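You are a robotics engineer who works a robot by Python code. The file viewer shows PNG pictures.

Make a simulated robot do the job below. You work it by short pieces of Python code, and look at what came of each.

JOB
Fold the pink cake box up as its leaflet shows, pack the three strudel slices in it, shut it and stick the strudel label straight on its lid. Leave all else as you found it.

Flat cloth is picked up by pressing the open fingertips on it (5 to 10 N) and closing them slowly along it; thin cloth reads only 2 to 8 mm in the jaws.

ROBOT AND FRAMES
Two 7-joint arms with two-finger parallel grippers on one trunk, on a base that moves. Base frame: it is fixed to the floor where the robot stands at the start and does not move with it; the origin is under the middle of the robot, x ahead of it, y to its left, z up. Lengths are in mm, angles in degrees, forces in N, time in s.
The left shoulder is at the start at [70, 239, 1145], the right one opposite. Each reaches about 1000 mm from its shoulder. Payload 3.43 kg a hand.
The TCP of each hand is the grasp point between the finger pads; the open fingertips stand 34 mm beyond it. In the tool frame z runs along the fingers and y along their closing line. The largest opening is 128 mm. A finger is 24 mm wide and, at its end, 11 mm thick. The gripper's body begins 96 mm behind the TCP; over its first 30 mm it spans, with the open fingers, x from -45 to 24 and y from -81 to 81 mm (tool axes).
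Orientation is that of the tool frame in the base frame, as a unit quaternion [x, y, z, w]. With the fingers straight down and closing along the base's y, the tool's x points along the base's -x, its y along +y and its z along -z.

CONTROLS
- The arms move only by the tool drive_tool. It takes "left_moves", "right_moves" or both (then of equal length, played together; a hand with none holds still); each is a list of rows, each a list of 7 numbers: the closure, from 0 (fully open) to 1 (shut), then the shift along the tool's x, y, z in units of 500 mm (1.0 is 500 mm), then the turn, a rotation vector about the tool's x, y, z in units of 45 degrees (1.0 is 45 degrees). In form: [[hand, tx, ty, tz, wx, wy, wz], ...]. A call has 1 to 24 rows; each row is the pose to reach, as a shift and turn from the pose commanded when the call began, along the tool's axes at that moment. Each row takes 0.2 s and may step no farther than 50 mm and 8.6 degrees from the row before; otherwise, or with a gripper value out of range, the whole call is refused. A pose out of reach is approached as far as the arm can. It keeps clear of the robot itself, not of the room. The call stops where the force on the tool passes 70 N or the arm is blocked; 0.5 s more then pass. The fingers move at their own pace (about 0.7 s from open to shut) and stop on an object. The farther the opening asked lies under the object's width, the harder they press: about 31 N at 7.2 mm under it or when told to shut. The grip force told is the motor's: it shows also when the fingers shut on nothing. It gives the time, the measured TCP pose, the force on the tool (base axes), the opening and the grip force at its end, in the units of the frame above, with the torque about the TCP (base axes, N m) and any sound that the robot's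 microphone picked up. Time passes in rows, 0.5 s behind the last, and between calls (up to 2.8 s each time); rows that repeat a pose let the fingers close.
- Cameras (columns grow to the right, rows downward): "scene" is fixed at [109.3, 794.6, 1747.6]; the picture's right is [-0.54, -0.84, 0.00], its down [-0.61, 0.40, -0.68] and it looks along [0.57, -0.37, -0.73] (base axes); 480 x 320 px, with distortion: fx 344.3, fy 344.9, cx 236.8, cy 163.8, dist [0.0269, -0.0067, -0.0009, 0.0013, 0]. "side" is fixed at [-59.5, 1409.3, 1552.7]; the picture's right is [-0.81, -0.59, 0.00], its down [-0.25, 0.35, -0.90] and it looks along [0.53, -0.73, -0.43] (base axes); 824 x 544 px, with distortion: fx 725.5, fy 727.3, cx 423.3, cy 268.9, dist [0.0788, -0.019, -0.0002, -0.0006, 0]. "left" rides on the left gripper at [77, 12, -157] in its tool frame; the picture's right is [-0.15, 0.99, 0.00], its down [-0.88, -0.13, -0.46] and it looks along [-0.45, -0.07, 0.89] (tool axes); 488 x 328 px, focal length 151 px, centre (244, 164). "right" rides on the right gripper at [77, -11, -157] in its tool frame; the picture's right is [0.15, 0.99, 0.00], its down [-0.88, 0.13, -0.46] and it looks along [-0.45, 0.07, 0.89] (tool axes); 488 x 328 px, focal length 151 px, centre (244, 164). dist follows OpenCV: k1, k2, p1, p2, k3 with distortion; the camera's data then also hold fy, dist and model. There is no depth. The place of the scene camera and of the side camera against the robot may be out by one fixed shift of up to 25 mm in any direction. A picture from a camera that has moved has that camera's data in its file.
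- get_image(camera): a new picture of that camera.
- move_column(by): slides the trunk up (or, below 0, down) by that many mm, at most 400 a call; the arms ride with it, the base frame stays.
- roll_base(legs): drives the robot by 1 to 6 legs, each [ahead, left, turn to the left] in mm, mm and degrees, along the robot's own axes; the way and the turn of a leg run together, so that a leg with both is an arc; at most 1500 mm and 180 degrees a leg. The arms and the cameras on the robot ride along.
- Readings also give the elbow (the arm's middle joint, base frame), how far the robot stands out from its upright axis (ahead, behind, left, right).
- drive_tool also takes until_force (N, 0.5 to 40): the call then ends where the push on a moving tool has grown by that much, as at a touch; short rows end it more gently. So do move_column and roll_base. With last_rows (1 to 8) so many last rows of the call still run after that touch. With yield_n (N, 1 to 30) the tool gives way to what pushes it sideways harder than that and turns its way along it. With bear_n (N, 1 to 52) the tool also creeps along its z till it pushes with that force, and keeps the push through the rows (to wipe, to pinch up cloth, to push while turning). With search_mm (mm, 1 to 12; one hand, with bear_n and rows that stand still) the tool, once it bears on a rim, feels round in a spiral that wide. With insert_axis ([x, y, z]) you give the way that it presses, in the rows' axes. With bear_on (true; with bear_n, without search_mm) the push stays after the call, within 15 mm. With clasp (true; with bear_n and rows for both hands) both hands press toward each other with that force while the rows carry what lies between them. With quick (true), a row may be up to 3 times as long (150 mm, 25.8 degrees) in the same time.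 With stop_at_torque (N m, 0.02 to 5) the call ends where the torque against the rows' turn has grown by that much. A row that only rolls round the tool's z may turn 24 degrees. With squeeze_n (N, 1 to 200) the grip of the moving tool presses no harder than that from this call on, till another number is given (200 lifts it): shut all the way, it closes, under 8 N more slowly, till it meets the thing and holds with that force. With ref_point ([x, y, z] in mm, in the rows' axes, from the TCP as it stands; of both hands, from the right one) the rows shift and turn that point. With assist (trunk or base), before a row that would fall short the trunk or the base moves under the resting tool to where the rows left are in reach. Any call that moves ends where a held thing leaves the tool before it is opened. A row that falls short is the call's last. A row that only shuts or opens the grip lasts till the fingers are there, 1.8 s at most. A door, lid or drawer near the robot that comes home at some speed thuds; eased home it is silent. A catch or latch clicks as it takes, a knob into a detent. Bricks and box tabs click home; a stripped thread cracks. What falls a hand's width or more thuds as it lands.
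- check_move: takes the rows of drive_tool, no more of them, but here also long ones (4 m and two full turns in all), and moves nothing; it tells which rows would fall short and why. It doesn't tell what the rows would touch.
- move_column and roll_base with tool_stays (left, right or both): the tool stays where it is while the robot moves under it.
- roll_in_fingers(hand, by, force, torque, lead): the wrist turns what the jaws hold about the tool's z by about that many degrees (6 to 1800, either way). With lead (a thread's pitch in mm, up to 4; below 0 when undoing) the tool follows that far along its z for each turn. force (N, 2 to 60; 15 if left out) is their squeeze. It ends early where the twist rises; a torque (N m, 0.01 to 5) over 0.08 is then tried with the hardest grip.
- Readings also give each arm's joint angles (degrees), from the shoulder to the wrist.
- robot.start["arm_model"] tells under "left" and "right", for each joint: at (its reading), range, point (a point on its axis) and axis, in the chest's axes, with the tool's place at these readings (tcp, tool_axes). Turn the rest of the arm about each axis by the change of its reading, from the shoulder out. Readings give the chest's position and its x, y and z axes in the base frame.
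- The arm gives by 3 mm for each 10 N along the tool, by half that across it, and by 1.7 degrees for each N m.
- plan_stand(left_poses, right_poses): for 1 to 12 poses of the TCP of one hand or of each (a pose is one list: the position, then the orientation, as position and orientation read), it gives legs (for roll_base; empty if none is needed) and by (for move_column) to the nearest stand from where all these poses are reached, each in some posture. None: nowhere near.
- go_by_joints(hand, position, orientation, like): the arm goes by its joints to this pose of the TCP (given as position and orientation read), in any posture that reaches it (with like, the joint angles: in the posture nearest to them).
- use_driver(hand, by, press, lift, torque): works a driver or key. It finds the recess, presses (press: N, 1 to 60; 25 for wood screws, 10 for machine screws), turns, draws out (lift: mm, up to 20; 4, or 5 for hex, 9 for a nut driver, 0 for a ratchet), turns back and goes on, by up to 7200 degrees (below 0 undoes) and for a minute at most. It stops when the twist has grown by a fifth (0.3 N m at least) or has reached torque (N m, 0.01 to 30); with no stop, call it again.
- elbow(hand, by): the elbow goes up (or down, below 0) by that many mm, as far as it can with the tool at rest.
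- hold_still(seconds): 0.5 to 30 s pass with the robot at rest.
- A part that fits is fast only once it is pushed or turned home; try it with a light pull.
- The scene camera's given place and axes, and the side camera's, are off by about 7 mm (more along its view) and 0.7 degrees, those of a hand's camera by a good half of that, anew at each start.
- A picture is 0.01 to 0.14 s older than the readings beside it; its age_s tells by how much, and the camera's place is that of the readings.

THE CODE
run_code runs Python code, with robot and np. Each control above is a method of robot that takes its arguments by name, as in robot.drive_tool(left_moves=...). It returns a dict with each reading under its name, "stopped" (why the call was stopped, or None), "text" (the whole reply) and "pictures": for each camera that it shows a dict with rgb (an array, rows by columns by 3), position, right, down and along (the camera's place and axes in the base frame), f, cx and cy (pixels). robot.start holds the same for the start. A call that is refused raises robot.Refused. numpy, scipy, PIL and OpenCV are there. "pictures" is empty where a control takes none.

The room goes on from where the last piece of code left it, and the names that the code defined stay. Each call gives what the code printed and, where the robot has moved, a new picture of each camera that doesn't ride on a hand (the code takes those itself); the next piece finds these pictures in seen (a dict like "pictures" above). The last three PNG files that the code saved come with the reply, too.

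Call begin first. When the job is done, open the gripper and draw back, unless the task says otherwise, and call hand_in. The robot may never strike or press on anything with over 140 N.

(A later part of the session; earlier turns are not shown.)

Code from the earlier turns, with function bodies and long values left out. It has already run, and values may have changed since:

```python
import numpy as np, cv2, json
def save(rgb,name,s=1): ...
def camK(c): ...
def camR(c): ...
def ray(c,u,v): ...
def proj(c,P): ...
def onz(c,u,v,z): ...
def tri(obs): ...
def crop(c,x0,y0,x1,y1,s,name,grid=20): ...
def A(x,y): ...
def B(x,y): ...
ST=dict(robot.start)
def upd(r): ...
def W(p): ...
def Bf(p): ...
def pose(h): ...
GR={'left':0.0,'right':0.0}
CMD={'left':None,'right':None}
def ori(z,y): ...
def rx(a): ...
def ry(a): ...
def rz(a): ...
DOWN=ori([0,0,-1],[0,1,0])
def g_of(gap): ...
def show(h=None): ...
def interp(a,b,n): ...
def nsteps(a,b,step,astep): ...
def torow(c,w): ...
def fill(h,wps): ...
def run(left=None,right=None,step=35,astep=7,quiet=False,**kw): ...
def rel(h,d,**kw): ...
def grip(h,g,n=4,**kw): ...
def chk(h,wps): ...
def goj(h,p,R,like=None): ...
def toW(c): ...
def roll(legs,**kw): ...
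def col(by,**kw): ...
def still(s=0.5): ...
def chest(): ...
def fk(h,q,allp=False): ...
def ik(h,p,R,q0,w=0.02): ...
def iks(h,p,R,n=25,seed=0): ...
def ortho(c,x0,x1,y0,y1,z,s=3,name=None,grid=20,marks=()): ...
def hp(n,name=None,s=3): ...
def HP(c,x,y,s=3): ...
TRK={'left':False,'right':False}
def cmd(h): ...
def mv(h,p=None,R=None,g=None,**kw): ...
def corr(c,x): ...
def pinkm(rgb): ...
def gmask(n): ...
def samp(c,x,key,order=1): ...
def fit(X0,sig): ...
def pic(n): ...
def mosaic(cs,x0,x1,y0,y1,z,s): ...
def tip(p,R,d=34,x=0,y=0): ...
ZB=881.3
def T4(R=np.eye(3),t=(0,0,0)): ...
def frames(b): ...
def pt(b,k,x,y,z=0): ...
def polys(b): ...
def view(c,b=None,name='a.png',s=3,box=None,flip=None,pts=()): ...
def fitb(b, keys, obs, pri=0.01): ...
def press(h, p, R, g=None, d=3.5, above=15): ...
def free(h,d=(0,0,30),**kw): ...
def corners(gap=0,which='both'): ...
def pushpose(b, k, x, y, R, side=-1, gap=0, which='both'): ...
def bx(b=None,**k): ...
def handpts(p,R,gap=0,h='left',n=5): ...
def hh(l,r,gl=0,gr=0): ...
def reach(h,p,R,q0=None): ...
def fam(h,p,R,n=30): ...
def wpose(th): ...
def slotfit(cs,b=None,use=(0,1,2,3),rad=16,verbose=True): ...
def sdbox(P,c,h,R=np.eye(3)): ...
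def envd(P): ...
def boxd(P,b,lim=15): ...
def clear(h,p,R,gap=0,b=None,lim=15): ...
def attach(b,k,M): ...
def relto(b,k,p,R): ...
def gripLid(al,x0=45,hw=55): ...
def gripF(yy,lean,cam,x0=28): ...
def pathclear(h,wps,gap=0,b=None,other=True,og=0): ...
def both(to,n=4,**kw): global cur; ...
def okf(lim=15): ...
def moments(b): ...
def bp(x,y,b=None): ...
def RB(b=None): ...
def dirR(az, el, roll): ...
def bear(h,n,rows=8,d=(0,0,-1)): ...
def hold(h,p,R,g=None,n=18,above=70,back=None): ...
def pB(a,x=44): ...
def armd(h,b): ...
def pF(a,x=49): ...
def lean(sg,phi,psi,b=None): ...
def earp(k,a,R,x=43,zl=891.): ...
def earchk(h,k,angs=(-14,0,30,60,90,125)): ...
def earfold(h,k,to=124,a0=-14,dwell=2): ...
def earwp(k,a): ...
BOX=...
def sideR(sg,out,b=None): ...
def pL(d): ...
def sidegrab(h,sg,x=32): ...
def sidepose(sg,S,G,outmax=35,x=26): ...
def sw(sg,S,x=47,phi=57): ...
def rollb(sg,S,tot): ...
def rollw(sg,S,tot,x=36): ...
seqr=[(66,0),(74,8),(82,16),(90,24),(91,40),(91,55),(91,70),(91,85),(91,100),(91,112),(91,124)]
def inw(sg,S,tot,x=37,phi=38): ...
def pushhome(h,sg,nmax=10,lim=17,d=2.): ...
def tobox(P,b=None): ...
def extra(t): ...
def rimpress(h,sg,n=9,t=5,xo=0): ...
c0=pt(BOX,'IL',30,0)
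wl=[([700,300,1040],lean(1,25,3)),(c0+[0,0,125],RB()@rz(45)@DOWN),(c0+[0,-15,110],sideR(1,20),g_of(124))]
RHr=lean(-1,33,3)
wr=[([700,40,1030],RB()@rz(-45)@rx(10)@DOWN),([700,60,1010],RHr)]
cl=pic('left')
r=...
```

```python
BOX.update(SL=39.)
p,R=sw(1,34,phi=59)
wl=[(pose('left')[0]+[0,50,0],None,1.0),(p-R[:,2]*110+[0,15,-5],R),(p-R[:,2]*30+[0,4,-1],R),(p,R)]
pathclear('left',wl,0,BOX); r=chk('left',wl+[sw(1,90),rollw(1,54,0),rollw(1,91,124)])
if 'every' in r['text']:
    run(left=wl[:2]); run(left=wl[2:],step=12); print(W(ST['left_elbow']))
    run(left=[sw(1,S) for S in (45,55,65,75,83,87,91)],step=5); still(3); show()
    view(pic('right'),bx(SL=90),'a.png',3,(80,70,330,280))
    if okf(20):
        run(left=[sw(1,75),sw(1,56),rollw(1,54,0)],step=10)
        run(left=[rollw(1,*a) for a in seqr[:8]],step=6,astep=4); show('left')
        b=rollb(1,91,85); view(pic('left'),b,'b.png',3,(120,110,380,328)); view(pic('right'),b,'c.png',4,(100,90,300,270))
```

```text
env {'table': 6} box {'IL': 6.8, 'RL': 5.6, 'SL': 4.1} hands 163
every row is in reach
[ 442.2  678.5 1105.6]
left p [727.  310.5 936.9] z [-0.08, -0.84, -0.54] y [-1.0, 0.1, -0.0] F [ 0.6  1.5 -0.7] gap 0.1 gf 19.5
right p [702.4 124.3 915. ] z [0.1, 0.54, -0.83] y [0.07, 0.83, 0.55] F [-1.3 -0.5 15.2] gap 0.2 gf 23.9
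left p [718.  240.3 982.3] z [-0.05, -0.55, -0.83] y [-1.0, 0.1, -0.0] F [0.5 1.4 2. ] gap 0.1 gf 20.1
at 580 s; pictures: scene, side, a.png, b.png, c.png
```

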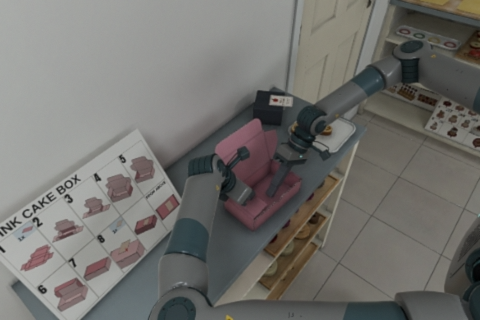

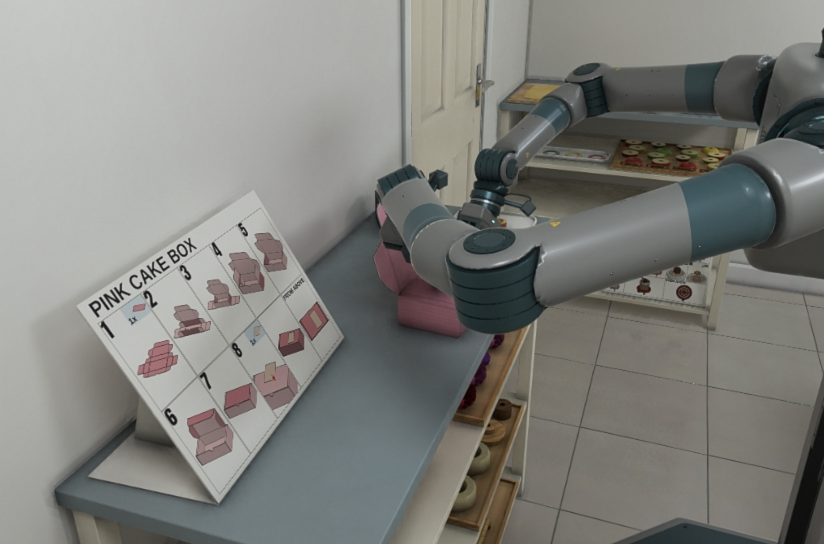

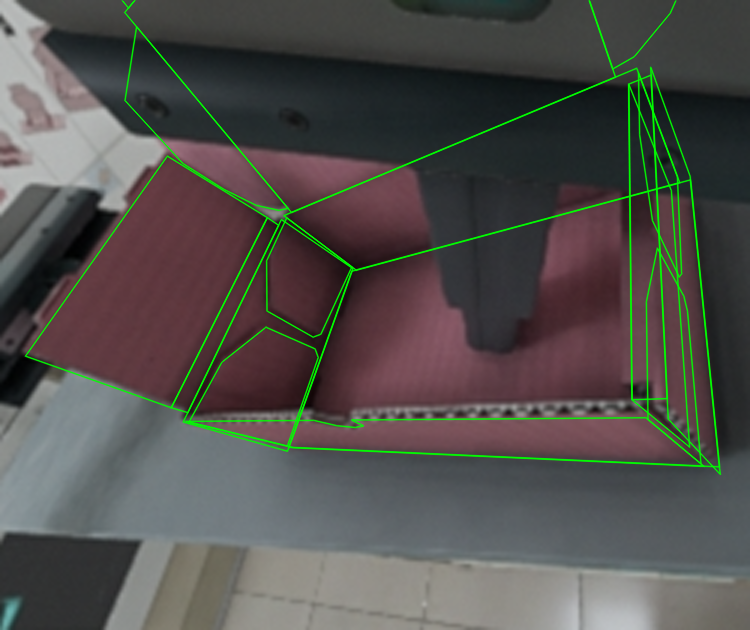

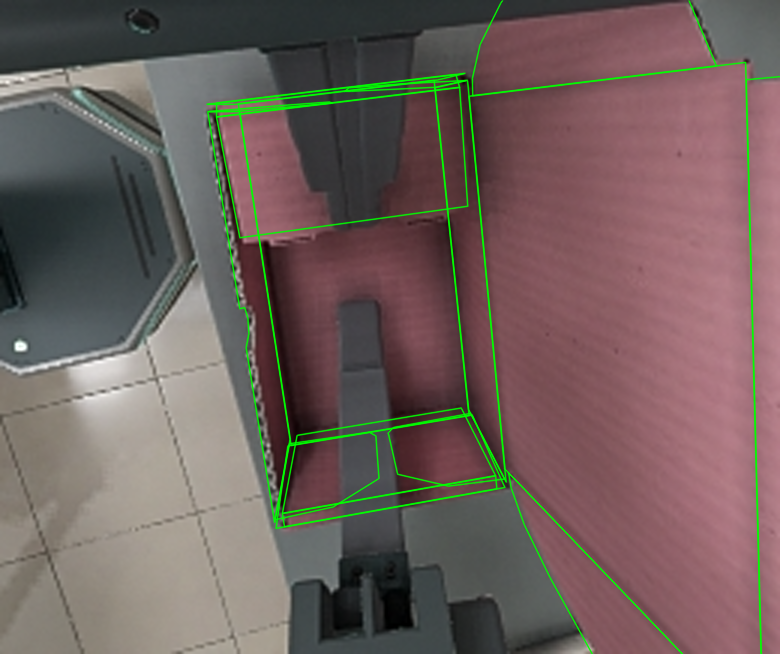

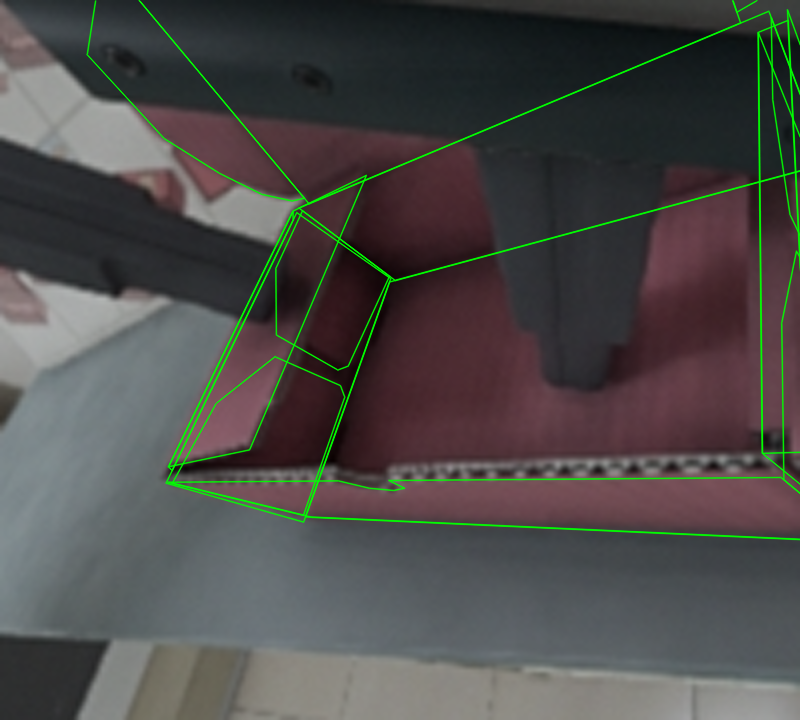

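```python
import inspect,dis
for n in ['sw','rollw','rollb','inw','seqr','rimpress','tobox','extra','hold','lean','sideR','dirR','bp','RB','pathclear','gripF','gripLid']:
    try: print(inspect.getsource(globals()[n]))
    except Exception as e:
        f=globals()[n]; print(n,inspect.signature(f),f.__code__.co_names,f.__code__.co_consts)
print(BOX,TRK,GR)
show()
```

```text
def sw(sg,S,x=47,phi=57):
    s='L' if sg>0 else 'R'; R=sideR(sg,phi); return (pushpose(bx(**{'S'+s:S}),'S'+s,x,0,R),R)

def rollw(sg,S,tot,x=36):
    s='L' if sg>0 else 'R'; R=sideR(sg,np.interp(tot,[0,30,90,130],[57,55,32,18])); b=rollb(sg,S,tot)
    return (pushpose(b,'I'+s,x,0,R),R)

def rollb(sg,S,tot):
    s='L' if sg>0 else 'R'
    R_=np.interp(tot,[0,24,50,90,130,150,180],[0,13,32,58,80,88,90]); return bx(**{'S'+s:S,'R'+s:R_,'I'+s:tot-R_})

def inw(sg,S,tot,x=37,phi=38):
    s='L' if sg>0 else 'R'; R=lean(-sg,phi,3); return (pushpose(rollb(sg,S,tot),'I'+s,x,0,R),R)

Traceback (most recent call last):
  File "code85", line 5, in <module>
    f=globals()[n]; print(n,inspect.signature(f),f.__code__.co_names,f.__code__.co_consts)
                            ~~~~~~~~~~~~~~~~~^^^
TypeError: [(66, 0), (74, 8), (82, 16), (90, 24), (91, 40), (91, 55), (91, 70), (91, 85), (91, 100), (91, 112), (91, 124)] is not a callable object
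at 580 s; pictures: none, as the robot has not moved
```

```python
print(BOX,TRK,GR,CMD)
show()
```

```text
{'x': 711.3, 'y': 165.0, 'yaw': -5.135836071161126, 'z': 881.3, 'F': 88.0, 'B': 87.5, 'FL': 92.0, 'FR': 90.0, 'BL': 86.0, 'BR': 91.0, 'SL': 39.0, 'SR': 90.0, 'RL': 0.0, 'RR': 90.0, 'IL': 0.0, 'IR': 90.0, 'LID': -16.0, 'WL': 0.0, 'WR': 0.0, 'T': 0.0, 'tilt': 0.0} {'left': False, 'right': False} {'left': 1.0, 'right': 1.0} {'left': (array([718.1, 240.4, 982.2]), array([[-0.1, -1. , -0. ],
       [-0.8,  0.1, -0.6],
       [ 0.6, -0. , -0.8]])), 'right': None}
left p [718.  240.3 982.3] z [-0.05, -0.55, -0.83] y [-1.0, 0.1, -0.0] F [0.5 1.4 2. ] gap 0.1 gf 20.1
right p [702.5 124.2 915. ] z [0.1, 0.55, -0.83] y [0.07, 0.83, 0.55] F [ 0.2  0.4 14.6] gap 0.2 gf 23.5
at 580 s; pictures: none, as the robot has not moved
```

```python
TRK['left']=True
for tot in (100,112,124):
    r=run(left=[rollw(1,91,tot)],step=8,astep=4,quiet=True); print(tot,W(ST['left_ft_force']),W(ST['right_ft_force']),r['stopped'],extra(r['text']))
r=still(3); print(W(ST['left_ft_force']))
for S,tot in [(91,100),(88,80),(80,70),(66,66)]:
    r=run(left=[rollw(1,S,tot)],step=10,astep=5,quiet=True); print(S,tot,W(ST['left_ft_force']),r['stopped'])
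rel('left',[0,20,20]); still(1)
BOX.update(SL=68.,RL=57.,IL=31.)
cl=pic('left');cr=pic('right')
view(cl,BOX,'a.png');view(cr,BOX,'b.png');show()
```

```text
100 [ 0.6 -0.1  1.8] [-0.7  0.5 15.4] None []
112 [1.  1.1 1.2] [-0.4  0.2 14.7] None []
124 [-0.3 -0.5  2.4] [-1.3  0.8 15.7] None []
[ 0.  -0.9  1.9]
91 100 [-0.5  0.1  0.5] None
88 80 [0.4 0.6 0.8] None
80 70 [0.8 0.3 0. ] None
66 66 [ 0.1  0.7 -0.4] None
left p [ 723.4  318.4 1009.4] z [-0.06, -0.65, -0.76] y [-1.0, 0.1, -0.0] F [-0.7  0.1 -0.3] gap 0.1 gf 19.9
right p [702.5 124.3 915. ] z [0.1, 0.55, -0.83] y [0.07, 0.83, 0.55] F [ 0.4  0.4 15.5] gap 0.2 gf 23.5
at 592 s; pictures: scene, side, a.png, b.png
```

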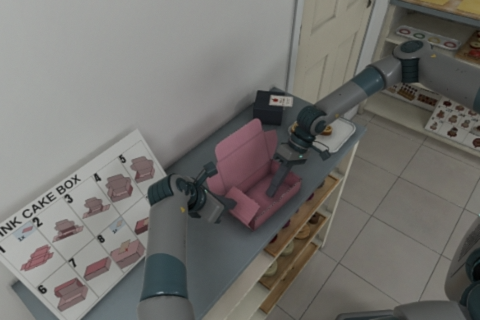

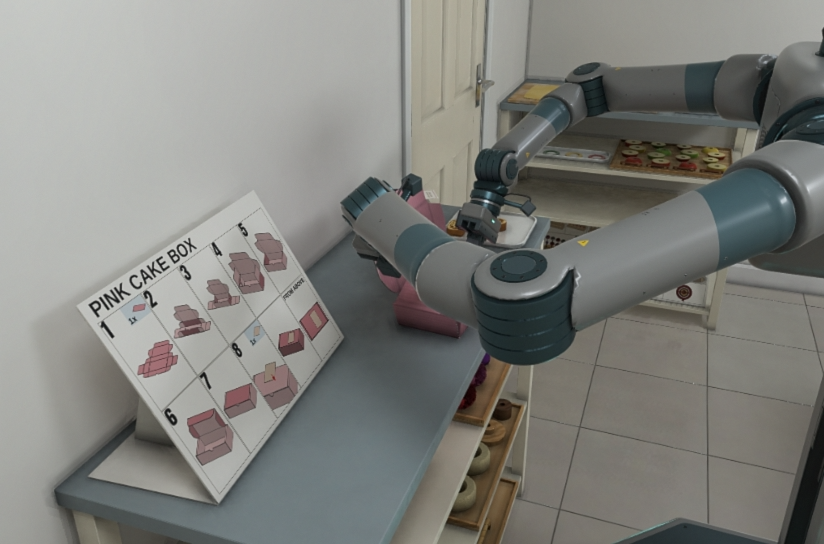

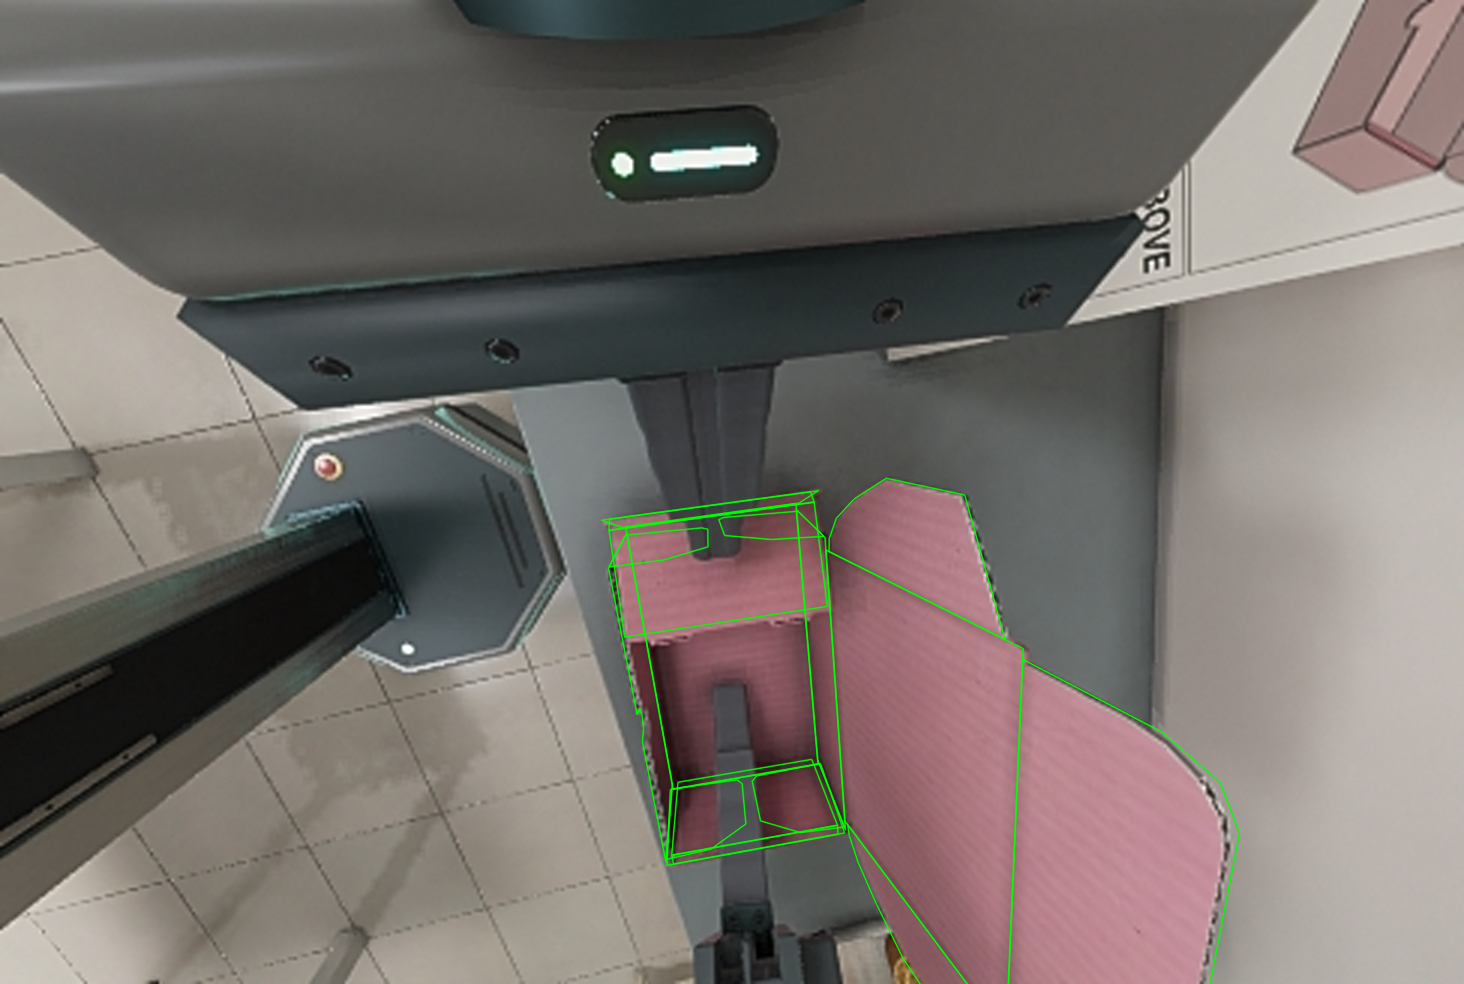

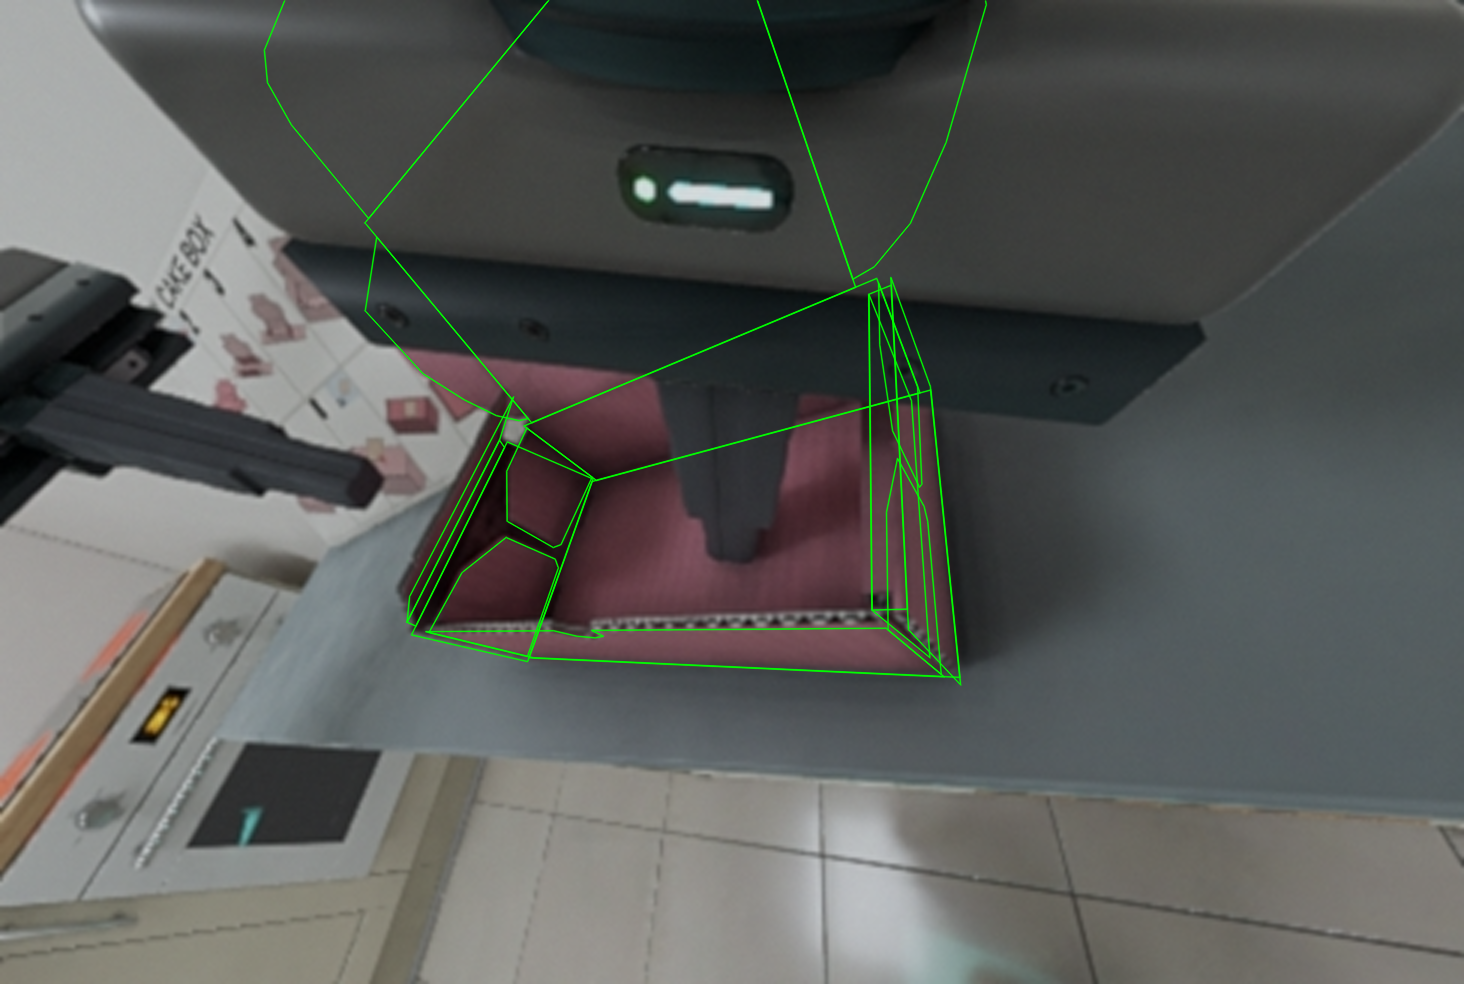

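```python
TRK['left']=False
p,R=sw(1,58,50); 
wl=[(p+[0,25,45],R),(p+[0,12,8],R),(p,R),sw(1,62,50)]
pathclear('left',wl,0,BOX); chk('left',wl)
pr,Rr=inw(1,64,80)
p0,R0=pose('right')
wr=[(p0+[0,0,95],R0),(pr+[0,-5,25],Rr),(pr,Rr)]
pathclear('right',wr,0,BOX); chk('right',wr)
seqL=[(68,88,63),(76,94,69),(84,101,77),(89,110,85),(90,118,90),(90,130,90),(90,145,90),(90,160,90),(90,178,90)]
for S,t,Sl in seqL:
    a=inw(1,S,t); c=sw(1,Sl,50); b=rollb(1,S,t)
    print(S,t,a[0],hh(c,a),clear('right',*a,0,b),clear('left',*c,0,b))
```

```text
env {'table': 23} box {'SL': 5.2, 'RL': 9.2, 'IL': 16.8} hands 151
every row is in reach
env {'table': 14} box {'base': 11.1, 'IL': 8.6} hands 11
every row is in reach
68 88 [718.2 246.3 991.4] 49.4 ({}, {'IL': -0.0}) ({'table': 25}, {'SL': 4.4, 'RL': 8.1})
76 94 [717.8 234.4 984.5] 46.6 ({}, {'IL': 0.0}) ({'table': 27}, {'SL': 6.1, 'RL': 10.0})
84 101 [717.4 224.5 975.1] 40.8 ({}, {'IL': -0.0}) ({'table': 30}, {'BL': 12.4, 'SL': 6.1, 'RL': 10.0})
89 110 [717.2 219.4 965. ] 33.5 ({}, {'IL': -0.0}) ({'table': 31}, {'FL': 10.9, 'BL': 6.1, 'SL': 3.5, 'RL': 8.2, 'IL': 14.9})
90 118 [717.2 217.8 957.4] 28.4 ({}, {'IL': -0.0}) ({'table': 31}, {'FL': 6.9, 'BL': 2.8, 'SL': -0.0, 'RL': 6.1, 'IL': 12.0})
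90 130 [717.  214.9 944.2] 31.8 ({'table': 30}, {'IL': 0.0}) ({'table': 31}, {'FL': 6.9, 'BL': 2.8, 'SL': -0.0, 'RL': 6.1, 'IL': 11.5})
90 145 [716.9 215.3 931.8] 36.4 ({'table': 18}, {'IL': 0.0}) ({'table': 31}, {'FL': 6.9, 'BL': 2.8, 'SL': -0.0, 'RL': 6.1, 'IL': 10.9})
90 160 [717.2 222.9 925.5] 33.5 ({'table': 11}, {'base': 9.0, 'FL': 14.1, 'IL': 0.0}) ({'table': 31}, {'FL': 6.9, 'BL': 2.8, 'SL': -0.0, 'RL': 6.1, 'IL': 9.9})
90 178 [717.7 234.2 922.5] 25.6 ({'table': 8}, {'base': 6.0, 'FL': 2.9, 'BL': 8.5, 'SL': 9.0, 'IL': 0.0}) ({'table': 31}, {'FL': 6.9, 'BL': 2.8, 'SL': -0.0, 'RL': 6.1, 'IL': 8.0})
at 592 s; pictures: scene, side
```

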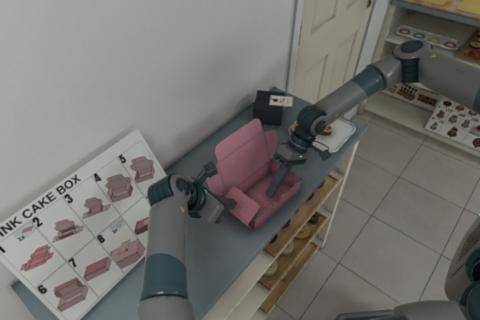

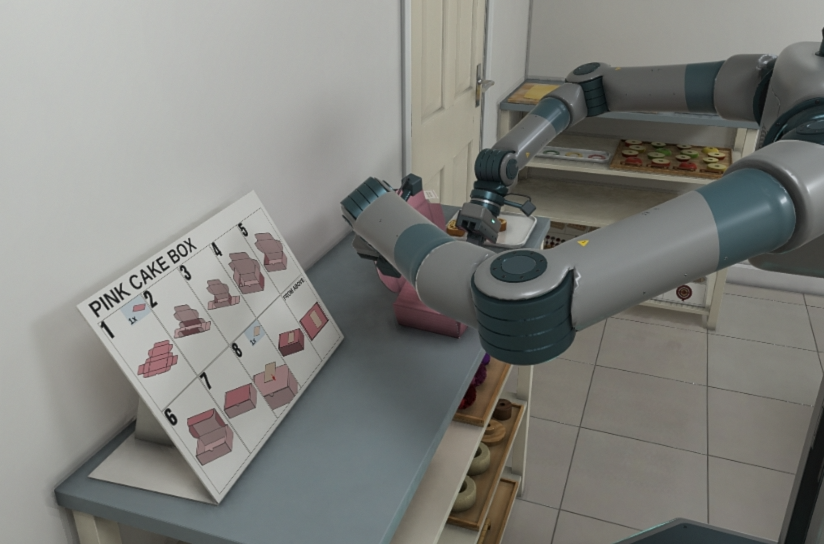

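```python
run(left=wl[:2]); run(left=wl[2:],step=8)
TRK['right']=False
pathclear('right',wr,0,BOX)
run(right=wr[:1],step=25); run(right=wr[1:2]); run(right=wr[2:],step=10); still(.5)
cl=pic('left');cr=pic('right')
view(cl,BOX,'a.png');view(cr,BOX,'b.png');show()
```

```text
env {'table': 14} box {'base': 11.2, 'IL': 8.6} hands 49
short right 8.3
left p [728.7 334.1 934. ] z [-0.08, -0.83, -0.54] y [-1.0, 0.09, 0.0] F [ 0.7  0.1 -0.6] gap 0.1 gf 19.9
right p [717.3 254.9 997.7] z [0.11, 0.61, -0.79] y [0.07, 0.79, 0.61] F [-0.4 -0.9 -0.8] gap 0.2 gf 23.9
at 599 s; pictures: scene, side, a.png, b.png
```

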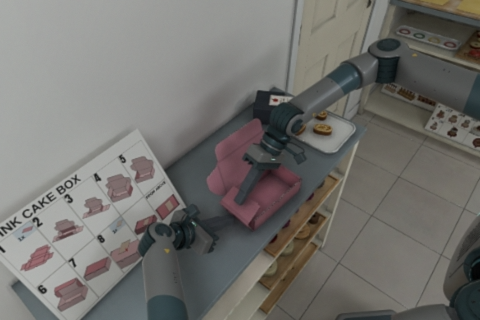

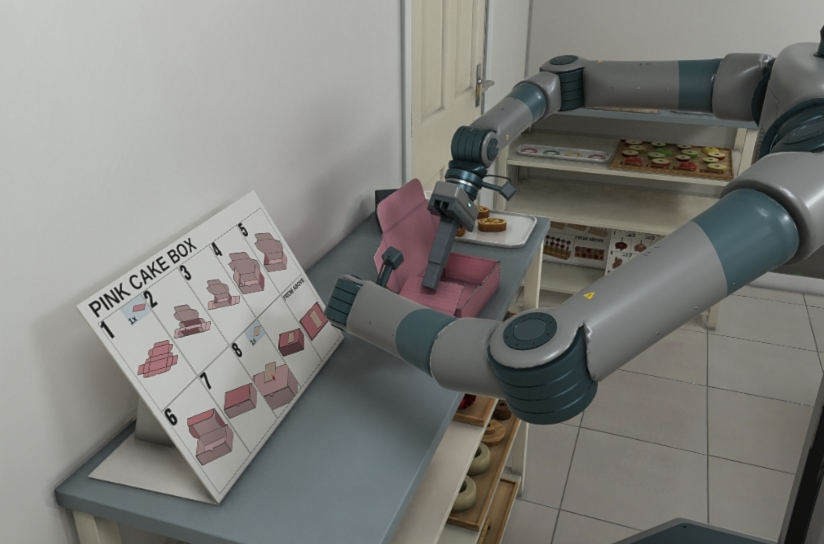

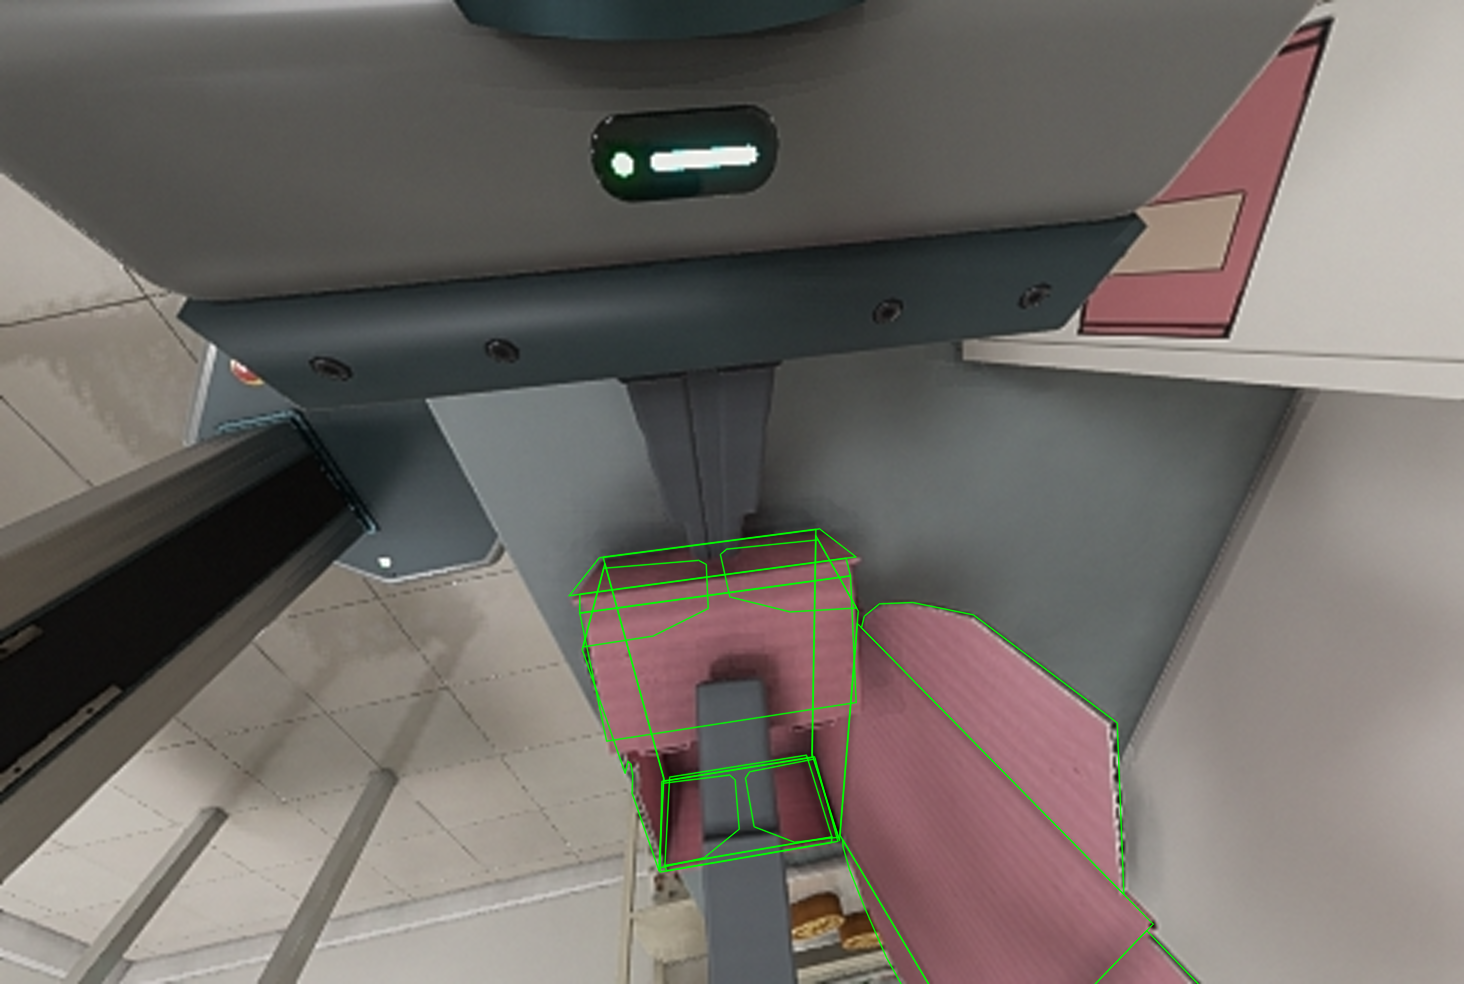

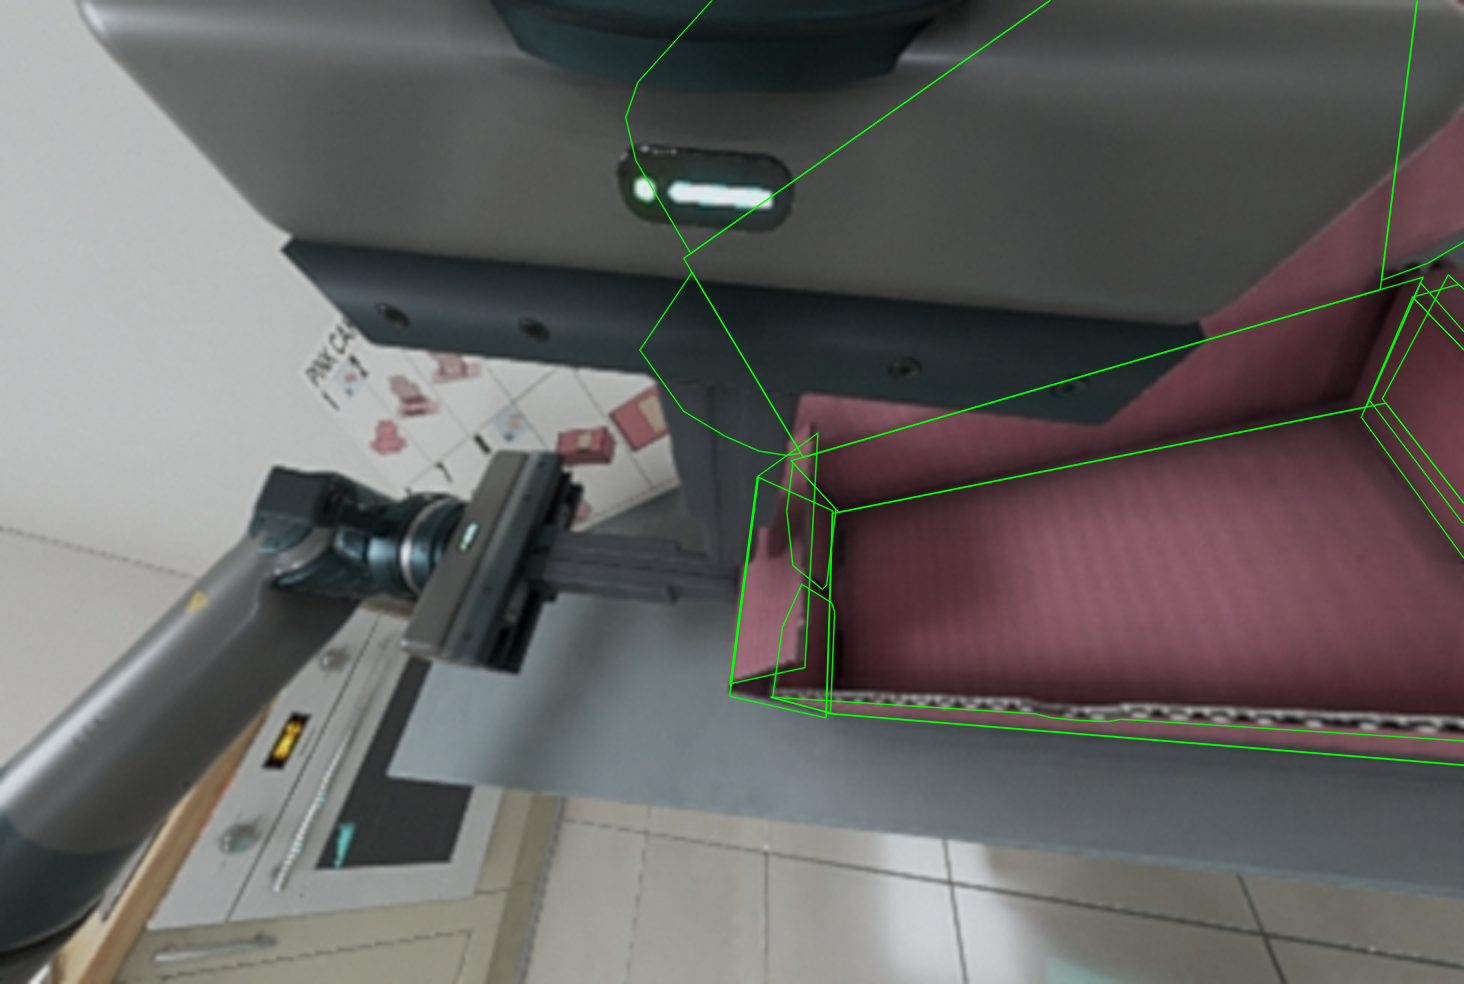

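```python
TRK['left']=TRK['right']=False
def FF(h): return W(ST[h+'_ft_force'])
first=True
for S,t,Sl in seqL[:7]:
    r=run(right=[inw(1,S,t)],left=[sw(1,Sl,50)],step=6,astep=4,quiet=True)
    TRK['left']=TRK['right']=True
    print(S,t,'R',FF('right'),'L',FF('left'),r['stopped'],extra(r['text']))
    if r['stopped'] or np.linalg.norm(FF('right'))>10 or np.linalg.norm(FF('left'))>10: break
still(.5)
cl=pic('left');cr=pic('right'); b=rollb(1,S,t)
view(cl,b,'a.png');view(cr,b,'b.png');show()
```

```text
68 88 R [ 1.4  0.1 -0.5] L [ 0.5  0.2 -0.2] None []
76 94 R [-0.7  0.2  0.7] L [ 0.8 -0.   0.9] None []
84 101 R [-1.1  0.   0.7] L [-0.7  0.   0. ] None []
89 110 R [-1.1  1.   5. ] L [ 0.6  0.  -0.1] None []
90 118 R [ 0.1 -0.   1.7] L [-0.9 -0.9  0.1] None []
90 130 R [-0.2  0.2  4.8] L [-0.8 -0.3 -0.1] None []
90 145 R [ 0.6 -1.2  3.2] L [-0.4  0.   0.1] None []
left p [721.6 308.6 940.2] z [-0.08, -0.83, -0.55] y [-1.0, 0.09, 0.0] F [ 0.2 -0.9  0. ] gap 0.1 gf 20.1
right p [716.7 216.9 931.2] z [0.11, 0.61, -0.79] y [0.07, 0.78, 0.62] F [-0.3 -1.2  3. ] gap 0.2 gf 23.5
at 607 s; pictures: scene, side, a.png, b.png
```

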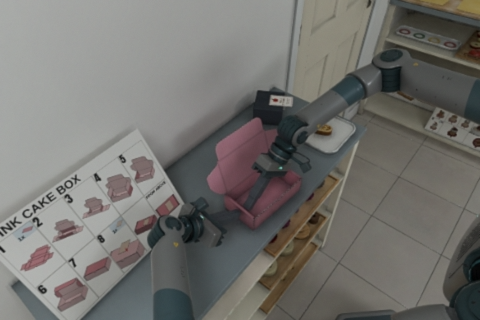

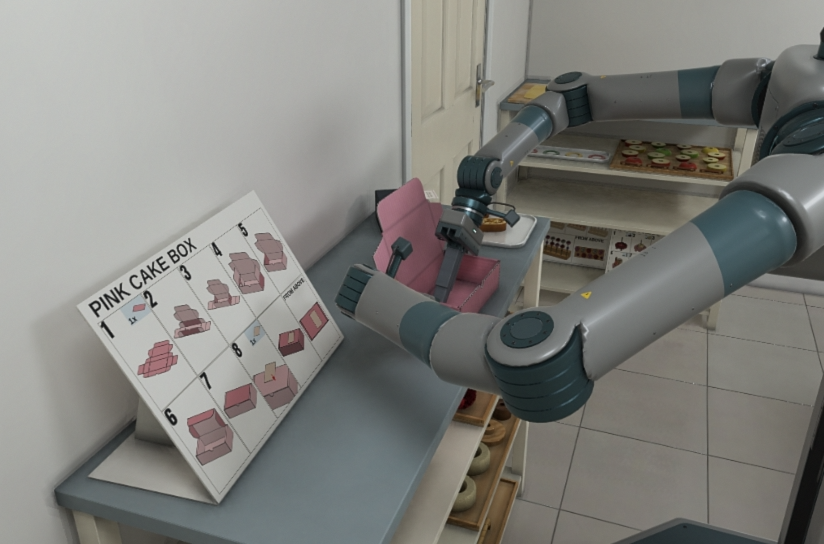

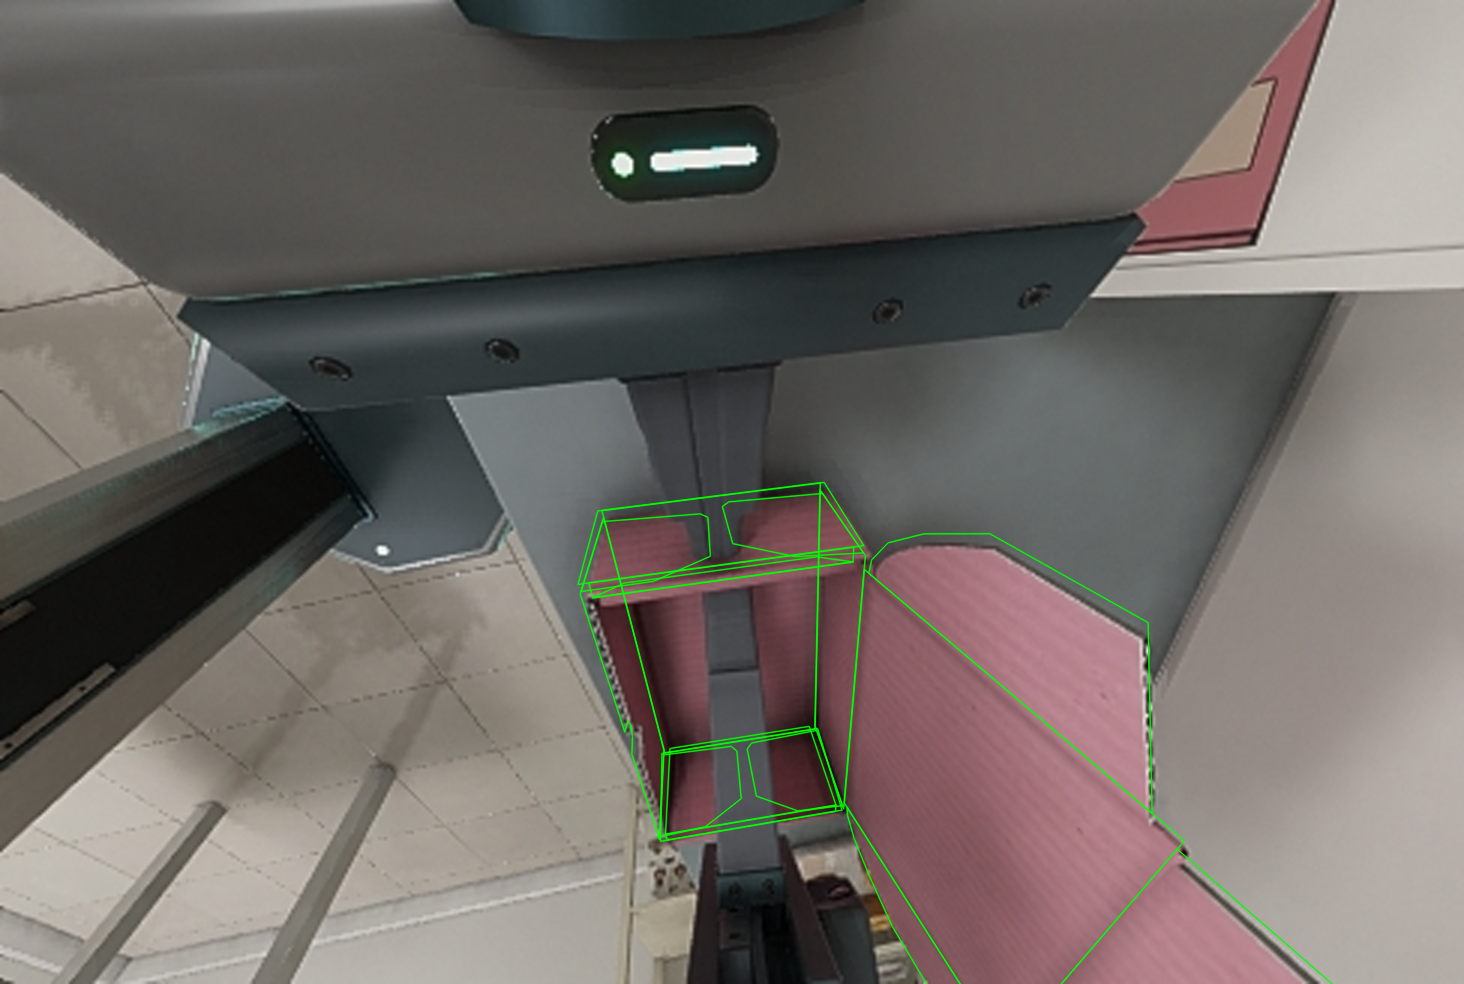

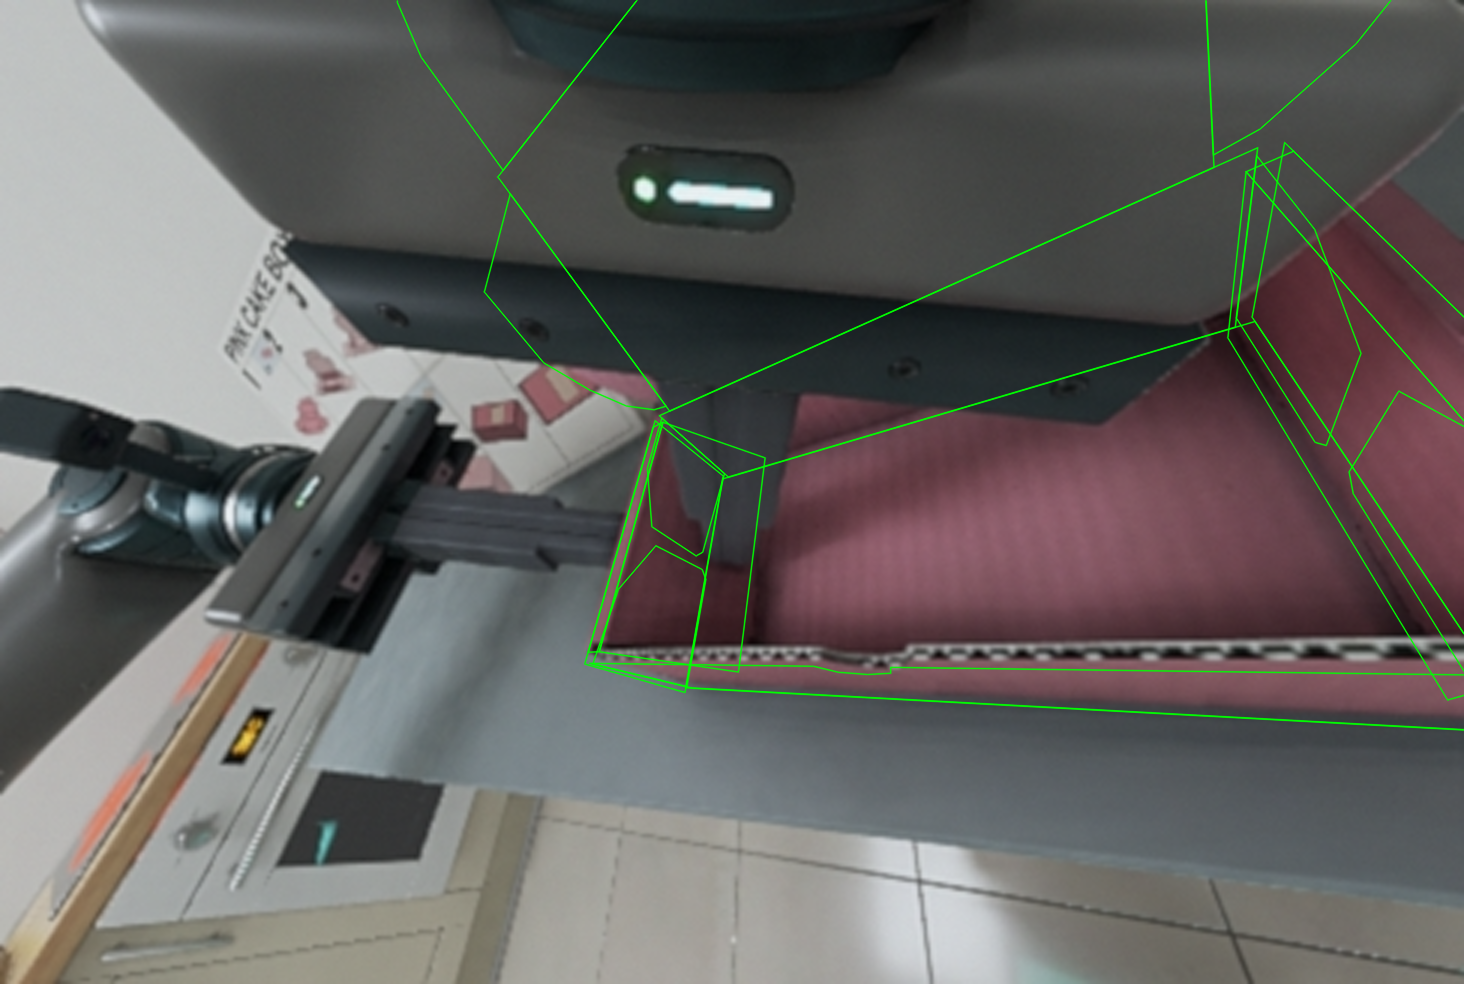

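```python
Yb=RB()[:,1]
def stepR(dy,dz,h='right'):
    p,R=cmd(h); q=p+Yb*dy+np.array([0,0,dz])
    r=run(**{h:[(q,R),(q,R),(q,R)]},quiet=True); return r
for i in range(16):
    F=FF('right'); fy=-F@Yb
    dz=0.0 if fy<3.5 else (1.2 if F[2]>-2 else (0.5 if F[2]>-4.5 else 0))
    if fy>13: break
    r=stepR(1.8,dz); print(i,np.round(tobox(pose('right')[0]),1),'R',FF('right'),'L',FF('left'),extra(r['text']))
cl=pic('left');cr=pic('right'); b=rollb(1,90,175)
view(cl,b,'a.png');view(cr,b,'b.png');show()
```

```text
0 [ 0.9 53.4 50.5] R [-0.1 -1.4  2.8] L [-0.1  1.  -0.2] []
1 [ 0.3 55.6 50.5] R [ 0.  -1.7  0.7] L [0.  2.1 0. ] []
2 [ 0.3 56.5 49. ] R [-0.3 -3.1  0.1] L [ 0.1  2.5 -0.3] []
3 [ 1.5 58.  49.6] R [-0.2 -2.9 -0.4] L [-0.1  2.9  0.4] []
4 [-0.7 60.2 49.4] R [-1.2 -3.3 -1.7] L [0.1 2.4 0.7] []
5 [-0.6 60.6 49.3] R [-0.8 -3.1 -1.1] L [1.6 3.2 0.9] []
6 [ 0.5 62.1 49.5] R [-0.7 -5.8 -1.1] L [-0.4  5.9  0.1] []
7 [ 1.7 63.2 49.9] R [ 0.5 -7.1 -1.1] L [0.1 6.8 1.4] []
8 [-0.1 65.3 50.3] R [ -0.6 -10.8  -1.4] L [0.4 8.7 2.4] []
9 [ 0.9 65.3 50.7] R [ -3.  -10.4  -2.6] L [ 3.  11.1  2.4] []
10 [ 0.2 67.5 51. ] R [ -1.9 -12.3  -2.4] L [ 2.  11.8  3.1] []
11 [-0.  69.3 51.5] R [ -2.5 -12.8  -0.7] L [ 1.8 12.8  2.1] []
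12 [ 1.2 71.3 53.7] R [ -1.7 -13.4  -1.1] L [ 0.6 13.   1.6] []
left p [723.6 314.8 942.7] z [-0.07, -0.83, -0.55] y [-1.0, 0.08, -0.0] F [ 0.6 13.   1.6] gap 0.1 gf 19.7
right p [718.9 235.9 935. ] z [0.11, 0.6, -0.8] y [0.08, 0.79, 0.6] F [ -1.7 -13.4  -1.1] gap 0.2 gf 23.4
at 617 s; pictures: scene, side, a.png, b.png
```

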